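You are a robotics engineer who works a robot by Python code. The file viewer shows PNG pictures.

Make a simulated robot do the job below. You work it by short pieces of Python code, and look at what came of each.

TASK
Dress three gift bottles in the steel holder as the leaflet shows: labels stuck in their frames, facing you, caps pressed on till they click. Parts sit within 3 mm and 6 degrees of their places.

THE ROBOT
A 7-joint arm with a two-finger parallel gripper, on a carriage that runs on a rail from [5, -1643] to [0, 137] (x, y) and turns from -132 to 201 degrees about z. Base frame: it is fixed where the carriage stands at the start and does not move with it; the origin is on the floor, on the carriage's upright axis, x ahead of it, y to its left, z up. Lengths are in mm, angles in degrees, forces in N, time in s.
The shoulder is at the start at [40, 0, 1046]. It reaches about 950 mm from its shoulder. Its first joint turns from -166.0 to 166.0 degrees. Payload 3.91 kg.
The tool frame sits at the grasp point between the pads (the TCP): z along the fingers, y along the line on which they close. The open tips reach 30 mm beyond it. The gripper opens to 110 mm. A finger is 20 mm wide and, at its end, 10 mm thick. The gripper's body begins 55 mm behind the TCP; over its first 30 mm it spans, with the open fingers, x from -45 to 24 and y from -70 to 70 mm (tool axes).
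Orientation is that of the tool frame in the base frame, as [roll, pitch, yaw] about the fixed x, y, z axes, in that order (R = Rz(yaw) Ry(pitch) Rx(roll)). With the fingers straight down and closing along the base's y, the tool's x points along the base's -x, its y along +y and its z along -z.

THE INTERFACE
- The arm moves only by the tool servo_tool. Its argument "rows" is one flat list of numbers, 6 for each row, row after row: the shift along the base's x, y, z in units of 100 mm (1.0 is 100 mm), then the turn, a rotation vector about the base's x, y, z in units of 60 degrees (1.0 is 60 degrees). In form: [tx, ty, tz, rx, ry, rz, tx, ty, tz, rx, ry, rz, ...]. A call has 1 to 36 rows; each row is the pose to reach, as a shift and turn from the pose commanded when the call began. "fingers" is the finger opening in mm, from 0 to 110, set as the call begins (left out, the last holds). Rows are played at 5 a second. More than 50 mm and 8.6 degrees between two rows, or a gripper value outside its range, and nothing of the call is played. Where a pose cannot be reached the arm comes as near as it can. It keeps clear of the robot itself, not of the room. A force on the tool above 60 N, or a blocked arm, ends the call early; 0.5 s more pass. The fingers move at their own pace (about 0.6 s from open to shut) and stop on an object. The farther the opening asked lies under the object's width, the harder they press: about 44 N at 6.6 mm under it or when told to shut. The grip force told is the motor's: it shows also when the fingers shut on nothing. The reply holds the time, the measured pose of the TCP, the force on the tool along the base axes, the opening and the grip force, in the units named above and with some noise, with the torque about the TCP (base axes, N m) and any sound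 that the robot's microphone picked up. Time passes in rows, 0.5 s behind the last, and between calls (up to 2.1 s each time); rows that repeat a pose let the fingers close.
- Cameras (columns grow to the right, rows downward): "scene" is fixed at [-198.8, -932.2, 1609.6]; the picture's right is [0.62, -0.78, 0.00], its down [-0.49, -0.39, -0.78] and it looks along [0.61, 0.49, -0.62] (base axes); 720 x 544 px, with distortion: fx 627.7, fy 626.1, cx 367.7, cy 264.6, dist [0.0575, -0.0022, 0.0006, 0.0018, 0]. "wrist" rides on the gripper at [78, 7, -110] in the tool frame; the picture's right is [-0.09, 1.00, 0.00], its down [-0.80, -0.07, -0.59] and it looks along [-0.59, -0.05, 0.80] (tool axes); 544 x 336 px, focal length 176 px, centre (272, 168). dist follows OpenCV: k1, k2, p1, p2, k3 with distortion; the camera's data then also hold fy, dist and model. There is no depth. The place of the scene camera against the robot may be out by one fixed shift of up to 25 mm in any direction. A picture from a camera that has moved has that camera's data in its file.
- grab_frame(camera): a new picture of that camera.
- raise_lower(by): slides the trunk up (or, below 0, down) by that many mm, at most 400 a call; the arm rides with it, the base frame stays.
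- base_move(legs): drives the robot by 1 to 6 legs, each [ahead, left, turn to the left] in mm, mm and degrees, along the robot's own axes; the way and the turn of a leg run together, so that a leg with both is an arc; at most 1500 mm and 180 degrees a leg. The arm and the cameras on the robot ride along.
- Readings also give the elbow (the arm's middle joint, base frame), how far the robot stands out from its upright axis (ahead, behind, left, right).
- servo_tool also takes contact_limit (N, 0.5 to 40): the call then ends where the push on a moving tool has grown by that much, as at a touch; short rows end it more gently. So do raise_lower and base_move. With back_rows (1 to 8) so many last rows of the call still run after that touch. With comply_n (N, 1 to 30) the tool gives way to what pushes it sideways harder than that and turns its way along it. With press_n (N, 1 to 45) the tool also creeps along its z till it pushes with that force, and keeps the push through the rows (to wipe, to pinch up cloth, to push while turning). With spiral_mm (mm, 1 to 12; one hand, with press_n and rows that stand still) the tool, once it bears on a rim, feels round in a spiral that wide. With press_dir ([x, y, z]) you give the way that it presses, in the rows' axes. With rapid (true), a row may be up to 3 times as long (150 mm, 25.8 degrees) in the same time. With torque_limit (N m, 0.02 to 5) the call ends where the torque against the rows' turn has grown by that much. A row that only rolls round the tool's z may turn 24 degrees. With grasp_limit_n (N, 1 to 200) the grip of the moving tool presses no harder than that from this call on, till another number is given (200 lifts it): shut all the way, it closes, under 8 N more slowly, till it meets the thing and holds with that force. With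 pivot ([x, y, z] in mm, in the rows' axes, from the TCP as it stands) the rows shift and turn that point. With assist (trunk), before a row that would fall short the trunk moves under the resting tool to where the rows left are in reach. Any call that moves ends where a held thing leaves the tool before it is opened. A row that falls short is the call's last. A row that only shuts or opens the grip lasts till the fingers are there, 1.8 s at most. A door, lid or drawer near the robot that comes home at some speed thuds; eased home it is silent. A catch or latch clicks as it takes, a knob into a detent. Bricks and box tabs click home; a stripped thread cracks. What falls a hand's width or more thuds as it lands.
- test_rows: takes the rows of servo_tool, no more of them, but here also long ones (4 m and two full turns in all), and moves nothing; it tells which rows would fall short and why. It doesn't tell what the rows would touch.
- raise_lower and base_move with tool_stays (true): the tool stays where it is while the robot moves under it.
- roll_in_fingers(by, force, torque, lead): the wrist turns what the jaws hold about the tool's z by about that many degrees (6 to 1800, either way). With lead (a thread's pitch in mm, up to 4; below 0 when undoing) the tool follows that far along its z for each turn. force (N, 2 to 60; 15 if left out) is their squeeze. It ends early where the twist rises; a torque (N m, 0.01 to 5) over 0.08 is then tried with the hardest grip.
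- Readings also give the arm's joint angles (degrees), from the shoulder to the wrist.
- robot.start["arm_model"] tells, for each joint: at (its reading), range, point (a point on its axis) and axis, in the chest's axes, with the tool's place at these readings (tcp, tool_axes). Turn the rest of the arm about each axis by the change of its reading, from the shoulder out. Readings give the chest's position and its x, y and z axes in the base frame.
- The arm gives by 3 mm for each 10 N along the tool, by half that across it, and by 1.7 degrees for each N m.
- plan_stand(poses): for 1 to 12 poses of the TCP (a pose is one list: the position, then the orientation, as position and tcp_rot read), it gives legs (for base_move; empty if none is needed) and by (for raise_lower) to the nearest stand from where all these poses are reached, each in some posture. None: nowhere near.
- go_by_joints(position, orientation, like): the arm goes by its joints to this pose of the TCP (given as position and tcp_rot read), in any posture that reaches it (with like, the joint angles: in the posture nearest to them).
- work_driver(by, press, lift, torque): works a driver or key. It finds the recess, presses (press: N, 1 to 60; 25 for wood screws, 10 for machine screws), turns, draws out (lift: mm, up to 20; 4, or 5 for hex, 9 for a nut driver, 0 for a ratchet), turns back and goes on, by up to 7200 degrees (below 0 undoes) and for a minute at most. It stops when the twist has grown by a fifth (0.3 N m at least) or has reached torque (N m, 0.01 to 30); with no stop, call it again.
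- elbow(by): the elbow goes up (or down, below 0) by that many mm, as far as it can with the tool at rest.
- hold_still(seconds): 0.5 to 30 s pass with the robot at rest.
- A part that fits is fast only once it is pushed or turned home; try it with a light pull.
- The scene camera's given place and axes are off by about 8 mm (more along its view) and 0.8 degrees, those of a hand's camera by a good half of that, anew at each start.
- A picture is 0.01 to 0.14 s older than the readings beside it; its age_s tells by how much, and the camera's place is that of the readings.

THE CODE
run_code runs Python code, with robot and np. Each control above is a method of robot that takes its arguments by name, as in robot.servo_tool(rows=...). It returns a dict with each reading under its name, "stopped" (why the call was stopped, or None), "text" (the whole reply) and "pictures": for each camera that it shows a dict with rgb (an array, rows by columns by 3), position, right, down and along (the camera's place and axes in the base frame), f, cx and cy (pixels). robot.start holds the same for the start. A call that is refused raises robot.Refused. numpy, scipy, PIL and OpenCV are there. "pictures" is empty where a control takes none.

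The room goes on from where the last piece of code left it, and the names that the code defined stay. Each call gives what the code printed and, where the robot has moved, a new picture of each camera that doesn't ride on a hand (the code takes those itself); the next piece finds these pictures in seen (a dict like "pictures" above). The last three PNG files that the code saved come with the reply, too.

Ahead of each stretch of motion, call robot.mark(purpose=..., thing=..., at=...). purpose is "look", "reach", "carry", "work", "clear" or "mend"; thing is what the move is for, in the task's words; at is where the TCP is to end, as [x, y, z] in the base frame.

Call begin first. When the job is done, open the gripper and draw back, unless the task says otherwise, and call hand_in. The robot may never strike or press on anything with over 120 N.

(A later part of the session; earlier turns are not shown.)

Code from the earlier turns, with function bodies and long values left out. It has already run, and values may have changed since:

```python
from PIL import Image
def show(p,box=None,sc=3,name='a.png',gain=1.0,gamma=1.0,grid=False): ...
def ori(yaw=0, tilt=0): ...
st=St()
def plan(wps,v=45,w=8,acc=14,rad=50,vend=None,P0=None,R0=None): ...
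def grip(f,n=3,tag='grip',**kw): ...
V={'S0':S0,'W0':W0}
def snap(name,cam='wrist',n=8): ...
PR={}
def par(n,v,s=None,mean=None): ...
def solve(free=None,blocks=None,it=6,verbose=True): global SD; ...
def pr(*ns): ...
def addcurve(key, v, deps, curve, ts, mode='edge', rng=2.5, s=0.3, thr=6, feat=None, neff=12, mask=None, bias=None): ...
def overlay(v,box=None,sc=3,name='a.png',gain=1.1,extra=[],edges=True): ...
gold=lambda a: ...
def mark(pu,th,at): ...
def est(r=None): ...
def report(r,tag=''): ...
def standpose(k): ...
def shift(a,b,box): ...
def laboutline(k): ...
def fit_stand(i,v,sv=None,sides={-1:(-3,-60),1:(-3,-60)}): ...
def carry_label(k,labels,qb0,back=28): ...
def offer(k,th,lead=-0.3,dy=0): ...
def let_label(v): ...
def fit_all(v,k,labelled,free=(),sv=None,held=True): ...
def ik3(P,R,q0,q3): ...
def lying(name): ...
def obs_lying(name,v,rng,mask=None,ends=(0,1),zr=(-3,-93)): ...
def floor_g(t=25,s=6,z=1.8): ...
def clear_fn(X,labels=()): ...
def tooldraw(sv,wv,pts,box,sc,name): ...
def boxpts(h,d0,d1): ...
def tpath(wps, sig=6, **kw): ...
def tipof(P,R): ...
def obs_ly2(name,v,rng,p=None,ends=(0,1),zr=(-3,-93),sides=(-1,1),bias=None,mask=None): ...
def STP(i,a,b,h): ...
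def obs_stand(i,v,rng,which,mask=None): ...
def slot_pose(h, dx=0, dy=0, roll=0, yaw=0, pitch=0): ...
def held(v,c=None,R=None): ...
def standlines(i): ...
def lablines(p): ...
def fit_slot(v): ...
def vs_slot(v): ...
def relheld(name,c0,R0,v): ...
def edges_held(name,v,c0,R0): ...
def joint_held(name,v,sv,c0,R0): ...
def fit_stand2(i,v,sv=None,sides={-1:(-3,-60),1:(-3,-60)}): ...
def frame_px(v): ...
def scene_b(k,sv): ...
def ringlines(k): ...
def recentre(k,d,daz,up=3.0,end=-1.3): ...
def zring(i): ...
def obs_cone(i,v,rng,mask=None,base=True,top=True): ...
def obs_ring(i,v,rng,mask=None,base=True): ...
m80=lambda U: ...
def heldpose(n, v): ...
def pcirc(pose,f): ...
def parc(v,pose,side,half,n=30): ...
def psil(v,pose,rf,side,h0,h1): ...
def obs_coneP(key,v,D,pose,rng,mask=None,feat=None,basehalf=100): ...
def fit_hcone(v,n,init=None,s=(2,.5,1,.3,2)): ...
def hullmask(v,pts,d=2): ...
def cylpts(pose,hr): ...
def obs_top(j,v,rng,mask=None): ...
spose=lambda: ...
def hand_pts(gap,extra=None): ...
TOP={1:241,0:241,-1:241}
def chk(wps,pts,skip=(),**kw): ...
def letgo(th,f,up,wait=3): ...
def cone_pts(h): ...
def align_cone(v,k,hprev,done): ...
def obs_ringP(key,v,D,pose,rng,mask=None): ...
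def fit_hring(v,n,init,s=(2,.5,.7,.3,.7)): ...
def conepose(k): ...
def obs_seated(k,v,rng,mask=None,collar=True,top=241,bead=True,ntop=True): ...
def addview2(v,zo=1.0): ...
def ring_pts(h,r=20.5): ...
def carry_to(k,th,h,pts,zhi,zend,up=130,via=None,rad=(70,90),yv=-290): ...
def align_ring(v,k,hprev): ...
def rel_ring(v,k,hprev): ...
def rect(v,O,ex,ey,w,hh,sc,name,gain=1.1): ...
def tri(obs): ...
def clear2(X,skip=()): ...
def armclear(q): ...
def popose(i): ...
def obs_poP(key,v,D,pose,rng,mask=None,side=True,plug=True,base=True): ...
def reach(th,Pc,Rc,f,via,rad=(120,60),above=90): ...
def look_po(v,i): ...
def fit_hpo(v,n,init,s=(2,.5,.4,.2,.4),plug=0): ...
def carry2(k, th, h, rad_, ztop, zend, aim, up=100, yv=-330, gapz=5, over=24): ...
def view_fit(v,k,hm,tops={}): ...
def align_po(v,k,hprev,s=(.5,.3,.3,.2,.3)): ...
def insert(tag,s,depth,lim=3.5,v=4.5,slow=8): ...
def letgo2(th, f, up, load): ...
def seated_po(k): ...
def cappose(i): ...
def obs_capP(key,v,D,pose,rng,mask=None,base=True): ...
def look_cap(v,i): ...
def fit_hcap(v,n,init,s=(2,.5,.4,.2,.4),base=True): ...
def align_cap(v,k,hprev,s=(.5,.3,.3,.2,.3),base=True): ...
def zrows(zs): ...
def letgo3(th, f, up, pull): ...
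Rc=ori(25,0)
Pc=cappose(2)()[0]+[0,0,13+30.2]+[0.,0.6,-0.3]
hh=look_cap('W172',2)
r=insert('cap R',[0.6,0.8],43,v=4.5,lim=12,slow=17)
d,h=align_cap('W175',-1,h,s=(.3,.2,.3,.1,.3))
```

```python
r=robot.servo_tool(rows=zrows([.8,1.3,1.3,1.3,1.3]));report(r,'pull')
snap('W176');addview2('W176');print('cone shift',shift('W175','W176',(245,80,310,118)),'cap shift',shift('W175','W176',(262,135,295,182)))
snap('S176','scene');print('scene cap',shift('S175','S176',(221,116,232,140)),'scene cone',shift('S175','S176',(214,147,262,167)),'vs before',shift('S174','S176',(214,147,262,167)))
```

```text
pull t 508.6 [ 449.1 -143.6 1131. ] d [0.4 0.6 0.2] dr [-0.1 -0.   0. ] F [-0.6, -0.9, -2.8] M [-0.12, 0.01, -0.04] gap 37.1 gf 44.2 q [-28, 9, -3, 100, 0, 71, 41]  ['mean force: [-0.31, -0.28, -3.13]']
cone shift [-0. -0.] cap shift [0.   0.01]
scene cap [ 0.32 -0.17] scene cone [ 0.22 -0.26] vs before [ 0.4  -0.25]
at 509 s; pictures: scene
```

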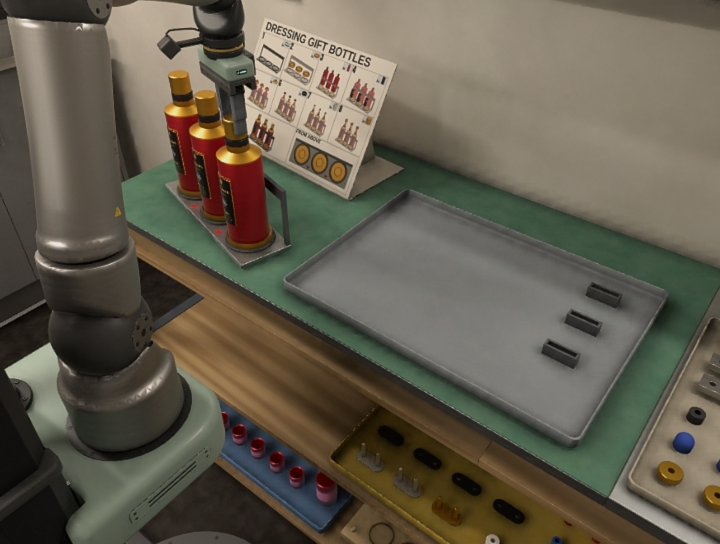

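```python
TOP[-1]=258
z=est()[2];st.P=np.r_[st.P[:2],z]
Pe=np.array([335.,-40,1200])
wps=[st.P+[0,0,75],(Pe,ori(-16,0))];kw=dict(rad=[25],v=35)
c=chk(wps,hand_pts(80),**kw)
rows,P,R=plan(wps,**kw);rows[:,2]-=.013;rows=np.vstack([[[0,0,-.013,0,0,0]]*4,rows])
t=robot.test_rows(rows=rows.ravel().tolist());print(t['text']);assert 'every row' in t['text'] and c>10
mark('clear','gold cap',Pe)
r=robot.servo_tool(rows=rows.ravel().tolist(),fingers=80.);st.P,st.R=P,R;report(r,'clear')
snap('W177',n=16);addview2('W177');snap('S177','scene',n=16)
show(V['S177'],(145,55,305,275),5,'a.png');show(V['W177'],(140,60,420,210),5,'b.png')
print('R shift since before its cap',shift('S174','S177',(214,147,262,167)),'low',shift('S174','S177',(218,170,268,240)))
```

```text
10 rows {'b-1': (np.float64(19.0), [449.0, -144.0, 1131.0]), 'b0': (np.float64(38.0), [449.0, -144.0, 1131.0]), 'b1': (np.float64(143.0), [383.0, -84.0, 1203.0]), 'rail': (np.float64(119.0), [449.0, -144.0, 1131.0]), 'leaf': (np.float64(320.0), [449.0, -144.0, 1131.0])}
every row is in reach
clear t 511.9 [ 335.5  -40.7 1199.7] d [ 0.5 -0.7 -0.3] dr [-0.  -0.1 -0. ] F [0.3, 0.0, -0.1] M [0.02, 0.0, -0.03] gap 79.5 gf 0.0 q [-39, 3, 7, 96, 0, 81, 62]  
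R shift since before its cap [-0.31 -0.19] low [-0.02 -0.04]
at 512 s; pictures: scene, a.png, b.png
```

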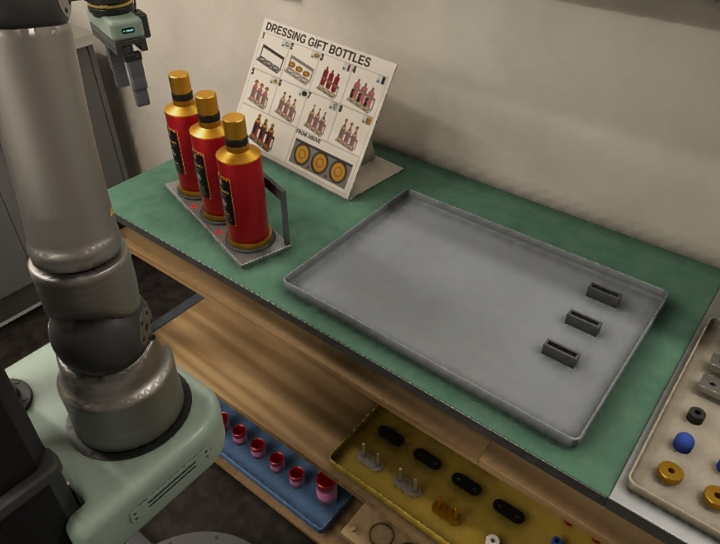

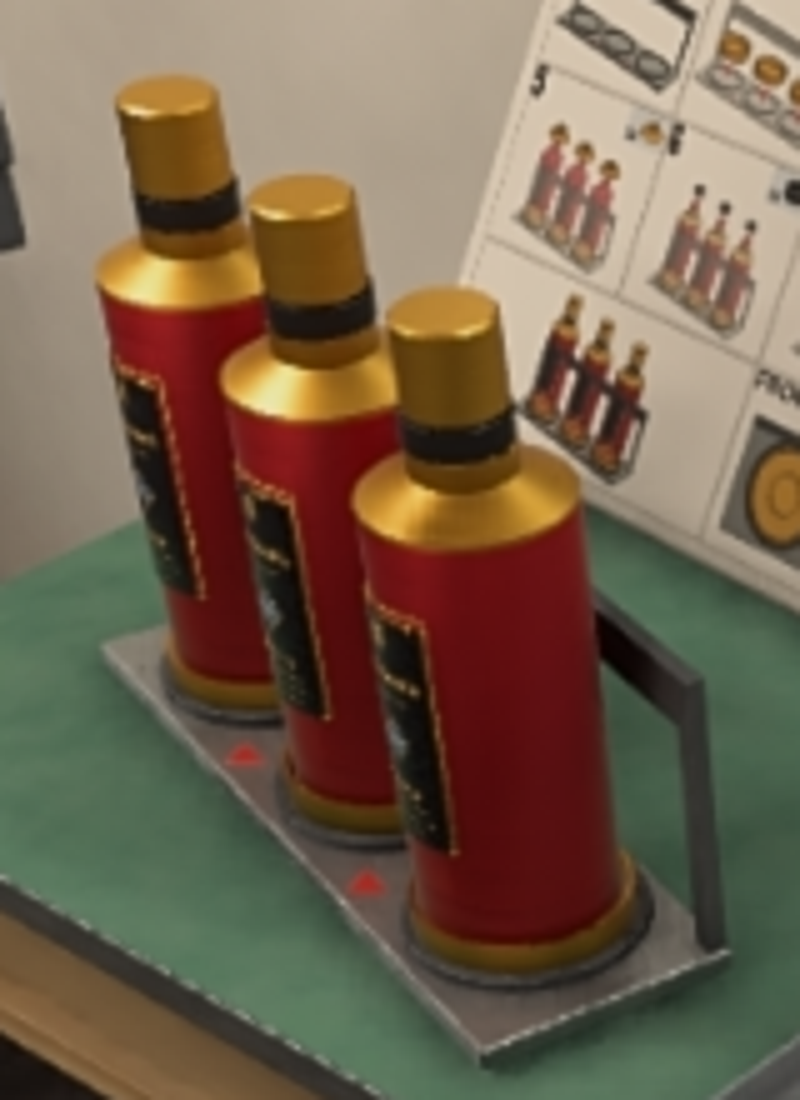

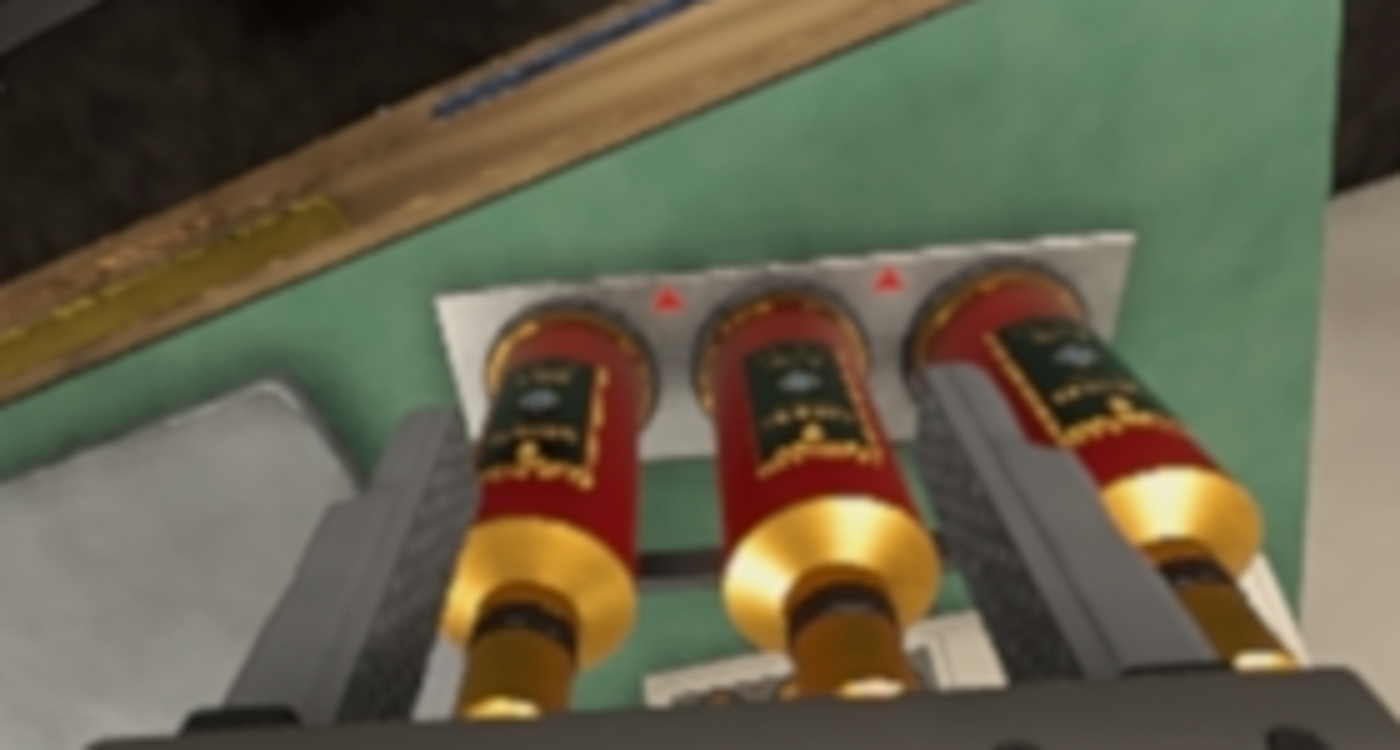

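```python
v='S177'
for k,box,box2 in((1,(167,126,188,178),(175,178,198,200)),(0,(191,148,212,203),(199,205,224,226)),(-1,(216,172,238,230),(225,232,276,254))):
    print(k,'label shift since labelling (px)',shift('S112',v,box),'base',shift('S112',v,box2),'bottle offset from pocket',PR['sb%d'%k][:2].round(1),'facing error',round(PR['sb%d'%k][2]-(180+PR['H'][2]),1))
for k in(1,0,-1):
    n='fc%d'%k;par(n,[0,0,222],[1,1,4]);pose=(lambda k=k,n=n:(standpose(k)()[0]+PR[n],np.eye(3)))
    for rng in(2,1.2):
        addcurve(n+'top',v,[n],pcirc(pose,lambda:(34.8,18.4)),parc(v,pose,'far',85),'edge',rng,feat=gold,bias='b_gold_scene',neff=8)
        addcurve(n+'base',v,[n],pcirc(pose,lambda:(.2,18.7)),parc(v,pose,'near',65),'edge',rng,feat=lambda a:a[...,0],neff=8)
        solve(free=[n],verbose=False)
    pr(n)
overlay(v,(160,62,268,172),9,'a.png')
d=np.abs(V['S177']['rgb']/V['S177']['rgb'].mean()-V['S0']['rgb']/V['S0']['rgb'].mean()).mean(-1) if V['S0']['rgb'].shape==V['S177']['rgb'].shape else None
Image.fromarray(np.hstack([V['S0']['rgb'],V['S177']['rgb']]).clip(0,255).astype(np.uint8)).save('b.png')
```

```text
1 label shift since labelling (px) [ 0.07 -0.11] base [0.02 0.02] bottle offset from pocket [-0.7  1.3] facing error 0.4
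0 label shift since labelling (px) [ 0.   -0.03] base [0.04 0.02] bottle offset from pocket [0.6 0.6] facing error 0.8
-1 label shift since labelling (px) [-0.01 -0.05] base [-0. -0.] bottle offset from pocket [-1.2  0.6] facing error -0.1
fc1 [ -0.02  -0.14 221.32] +- [0.63 0.83 0.43]
fc0 [  0.22  -0.3  221.42] +- [0.64 0.8  0.46]
fc-1 [  0.07  -0.19 221.59] +- [0.66 0.77 0.5 ]
at 512 s; pictures: a.png, b.png
```

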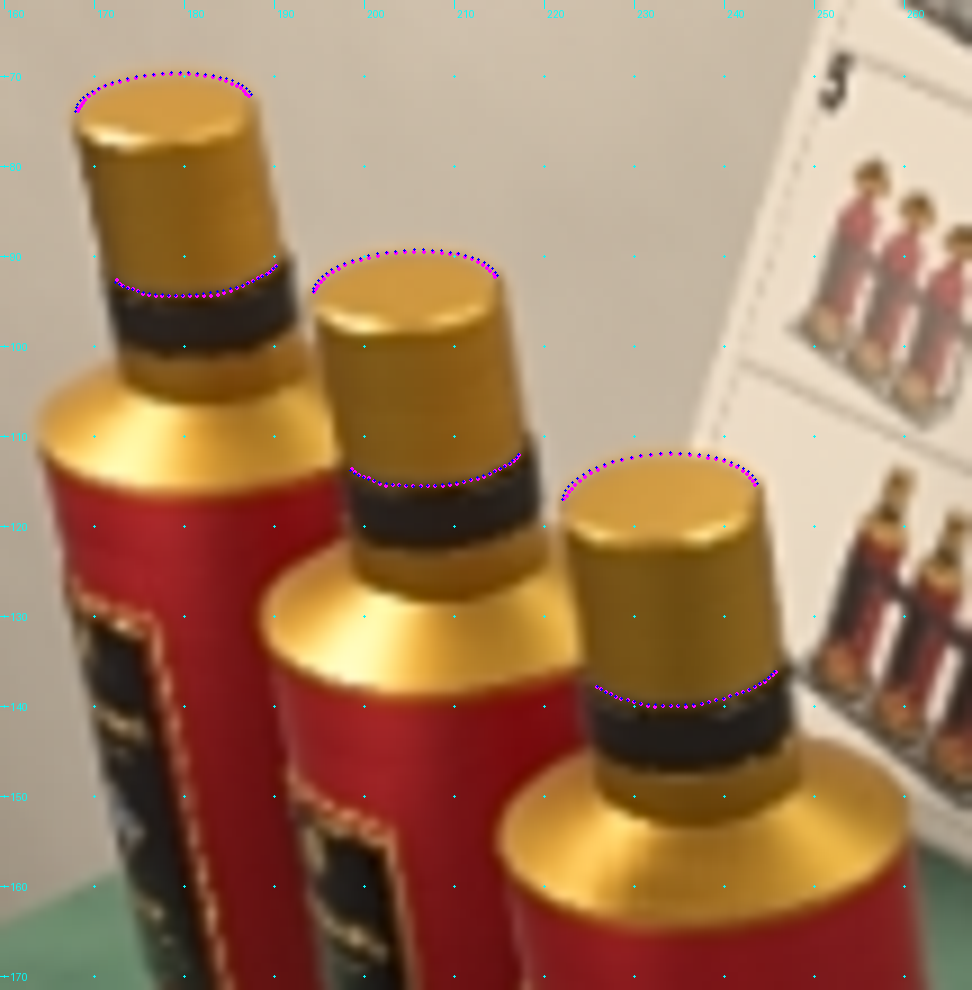

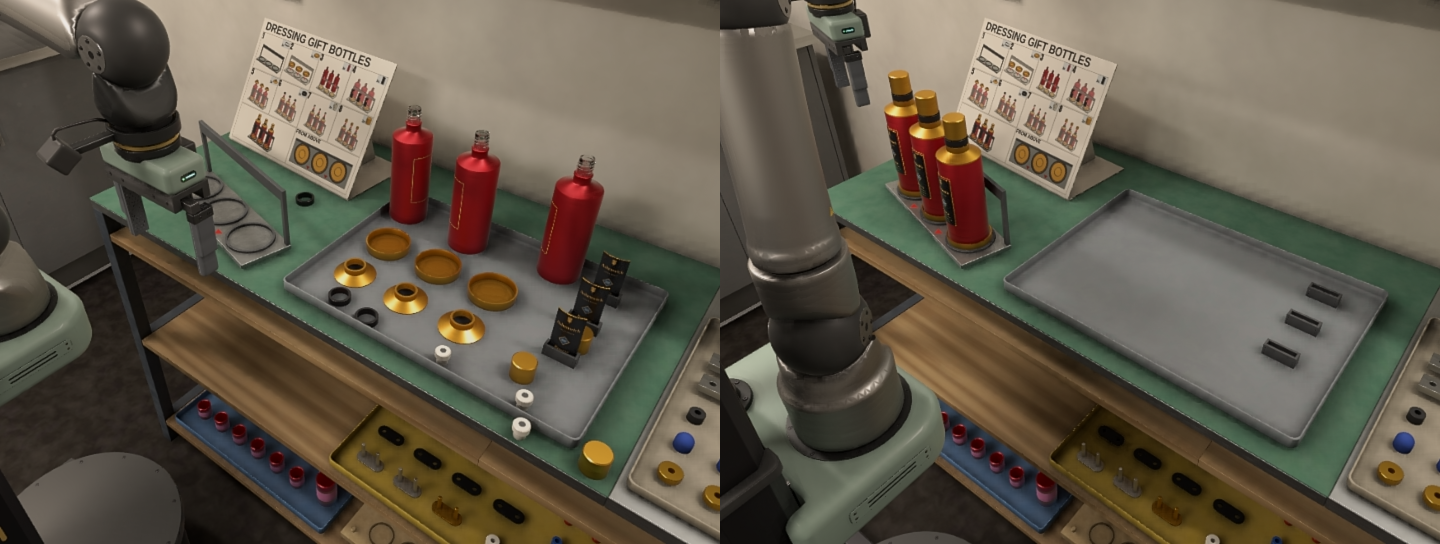

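```python
ims=[show(V[v],(360,180,430,240),7,'t.png',gain=1.6) for v in('S0','S17','S21','S177')]
W=Image.new('RGB',(980,840));[W.paste(im,(490*(i%2),420*(i//2))) for i,im in enumerate(ims)];W.save('a.png')
```

```text
at 512 s; pictures: t.png, a.png
```

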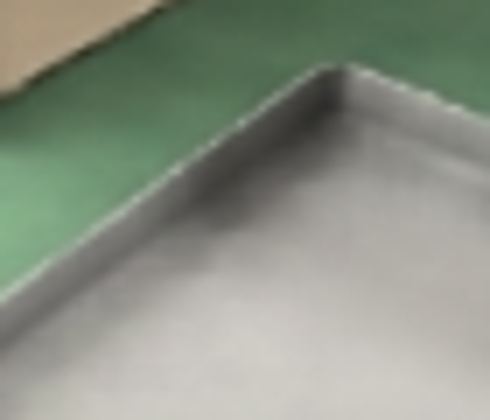

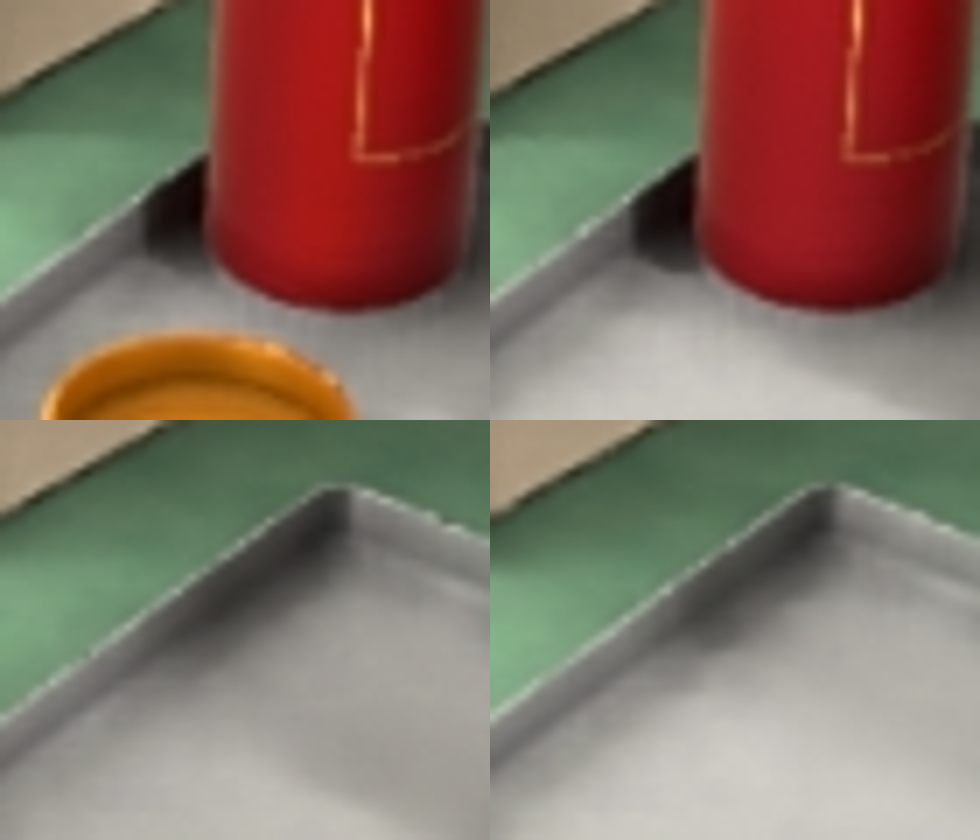

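Request:
hand_in()

```text
Handed in.
```

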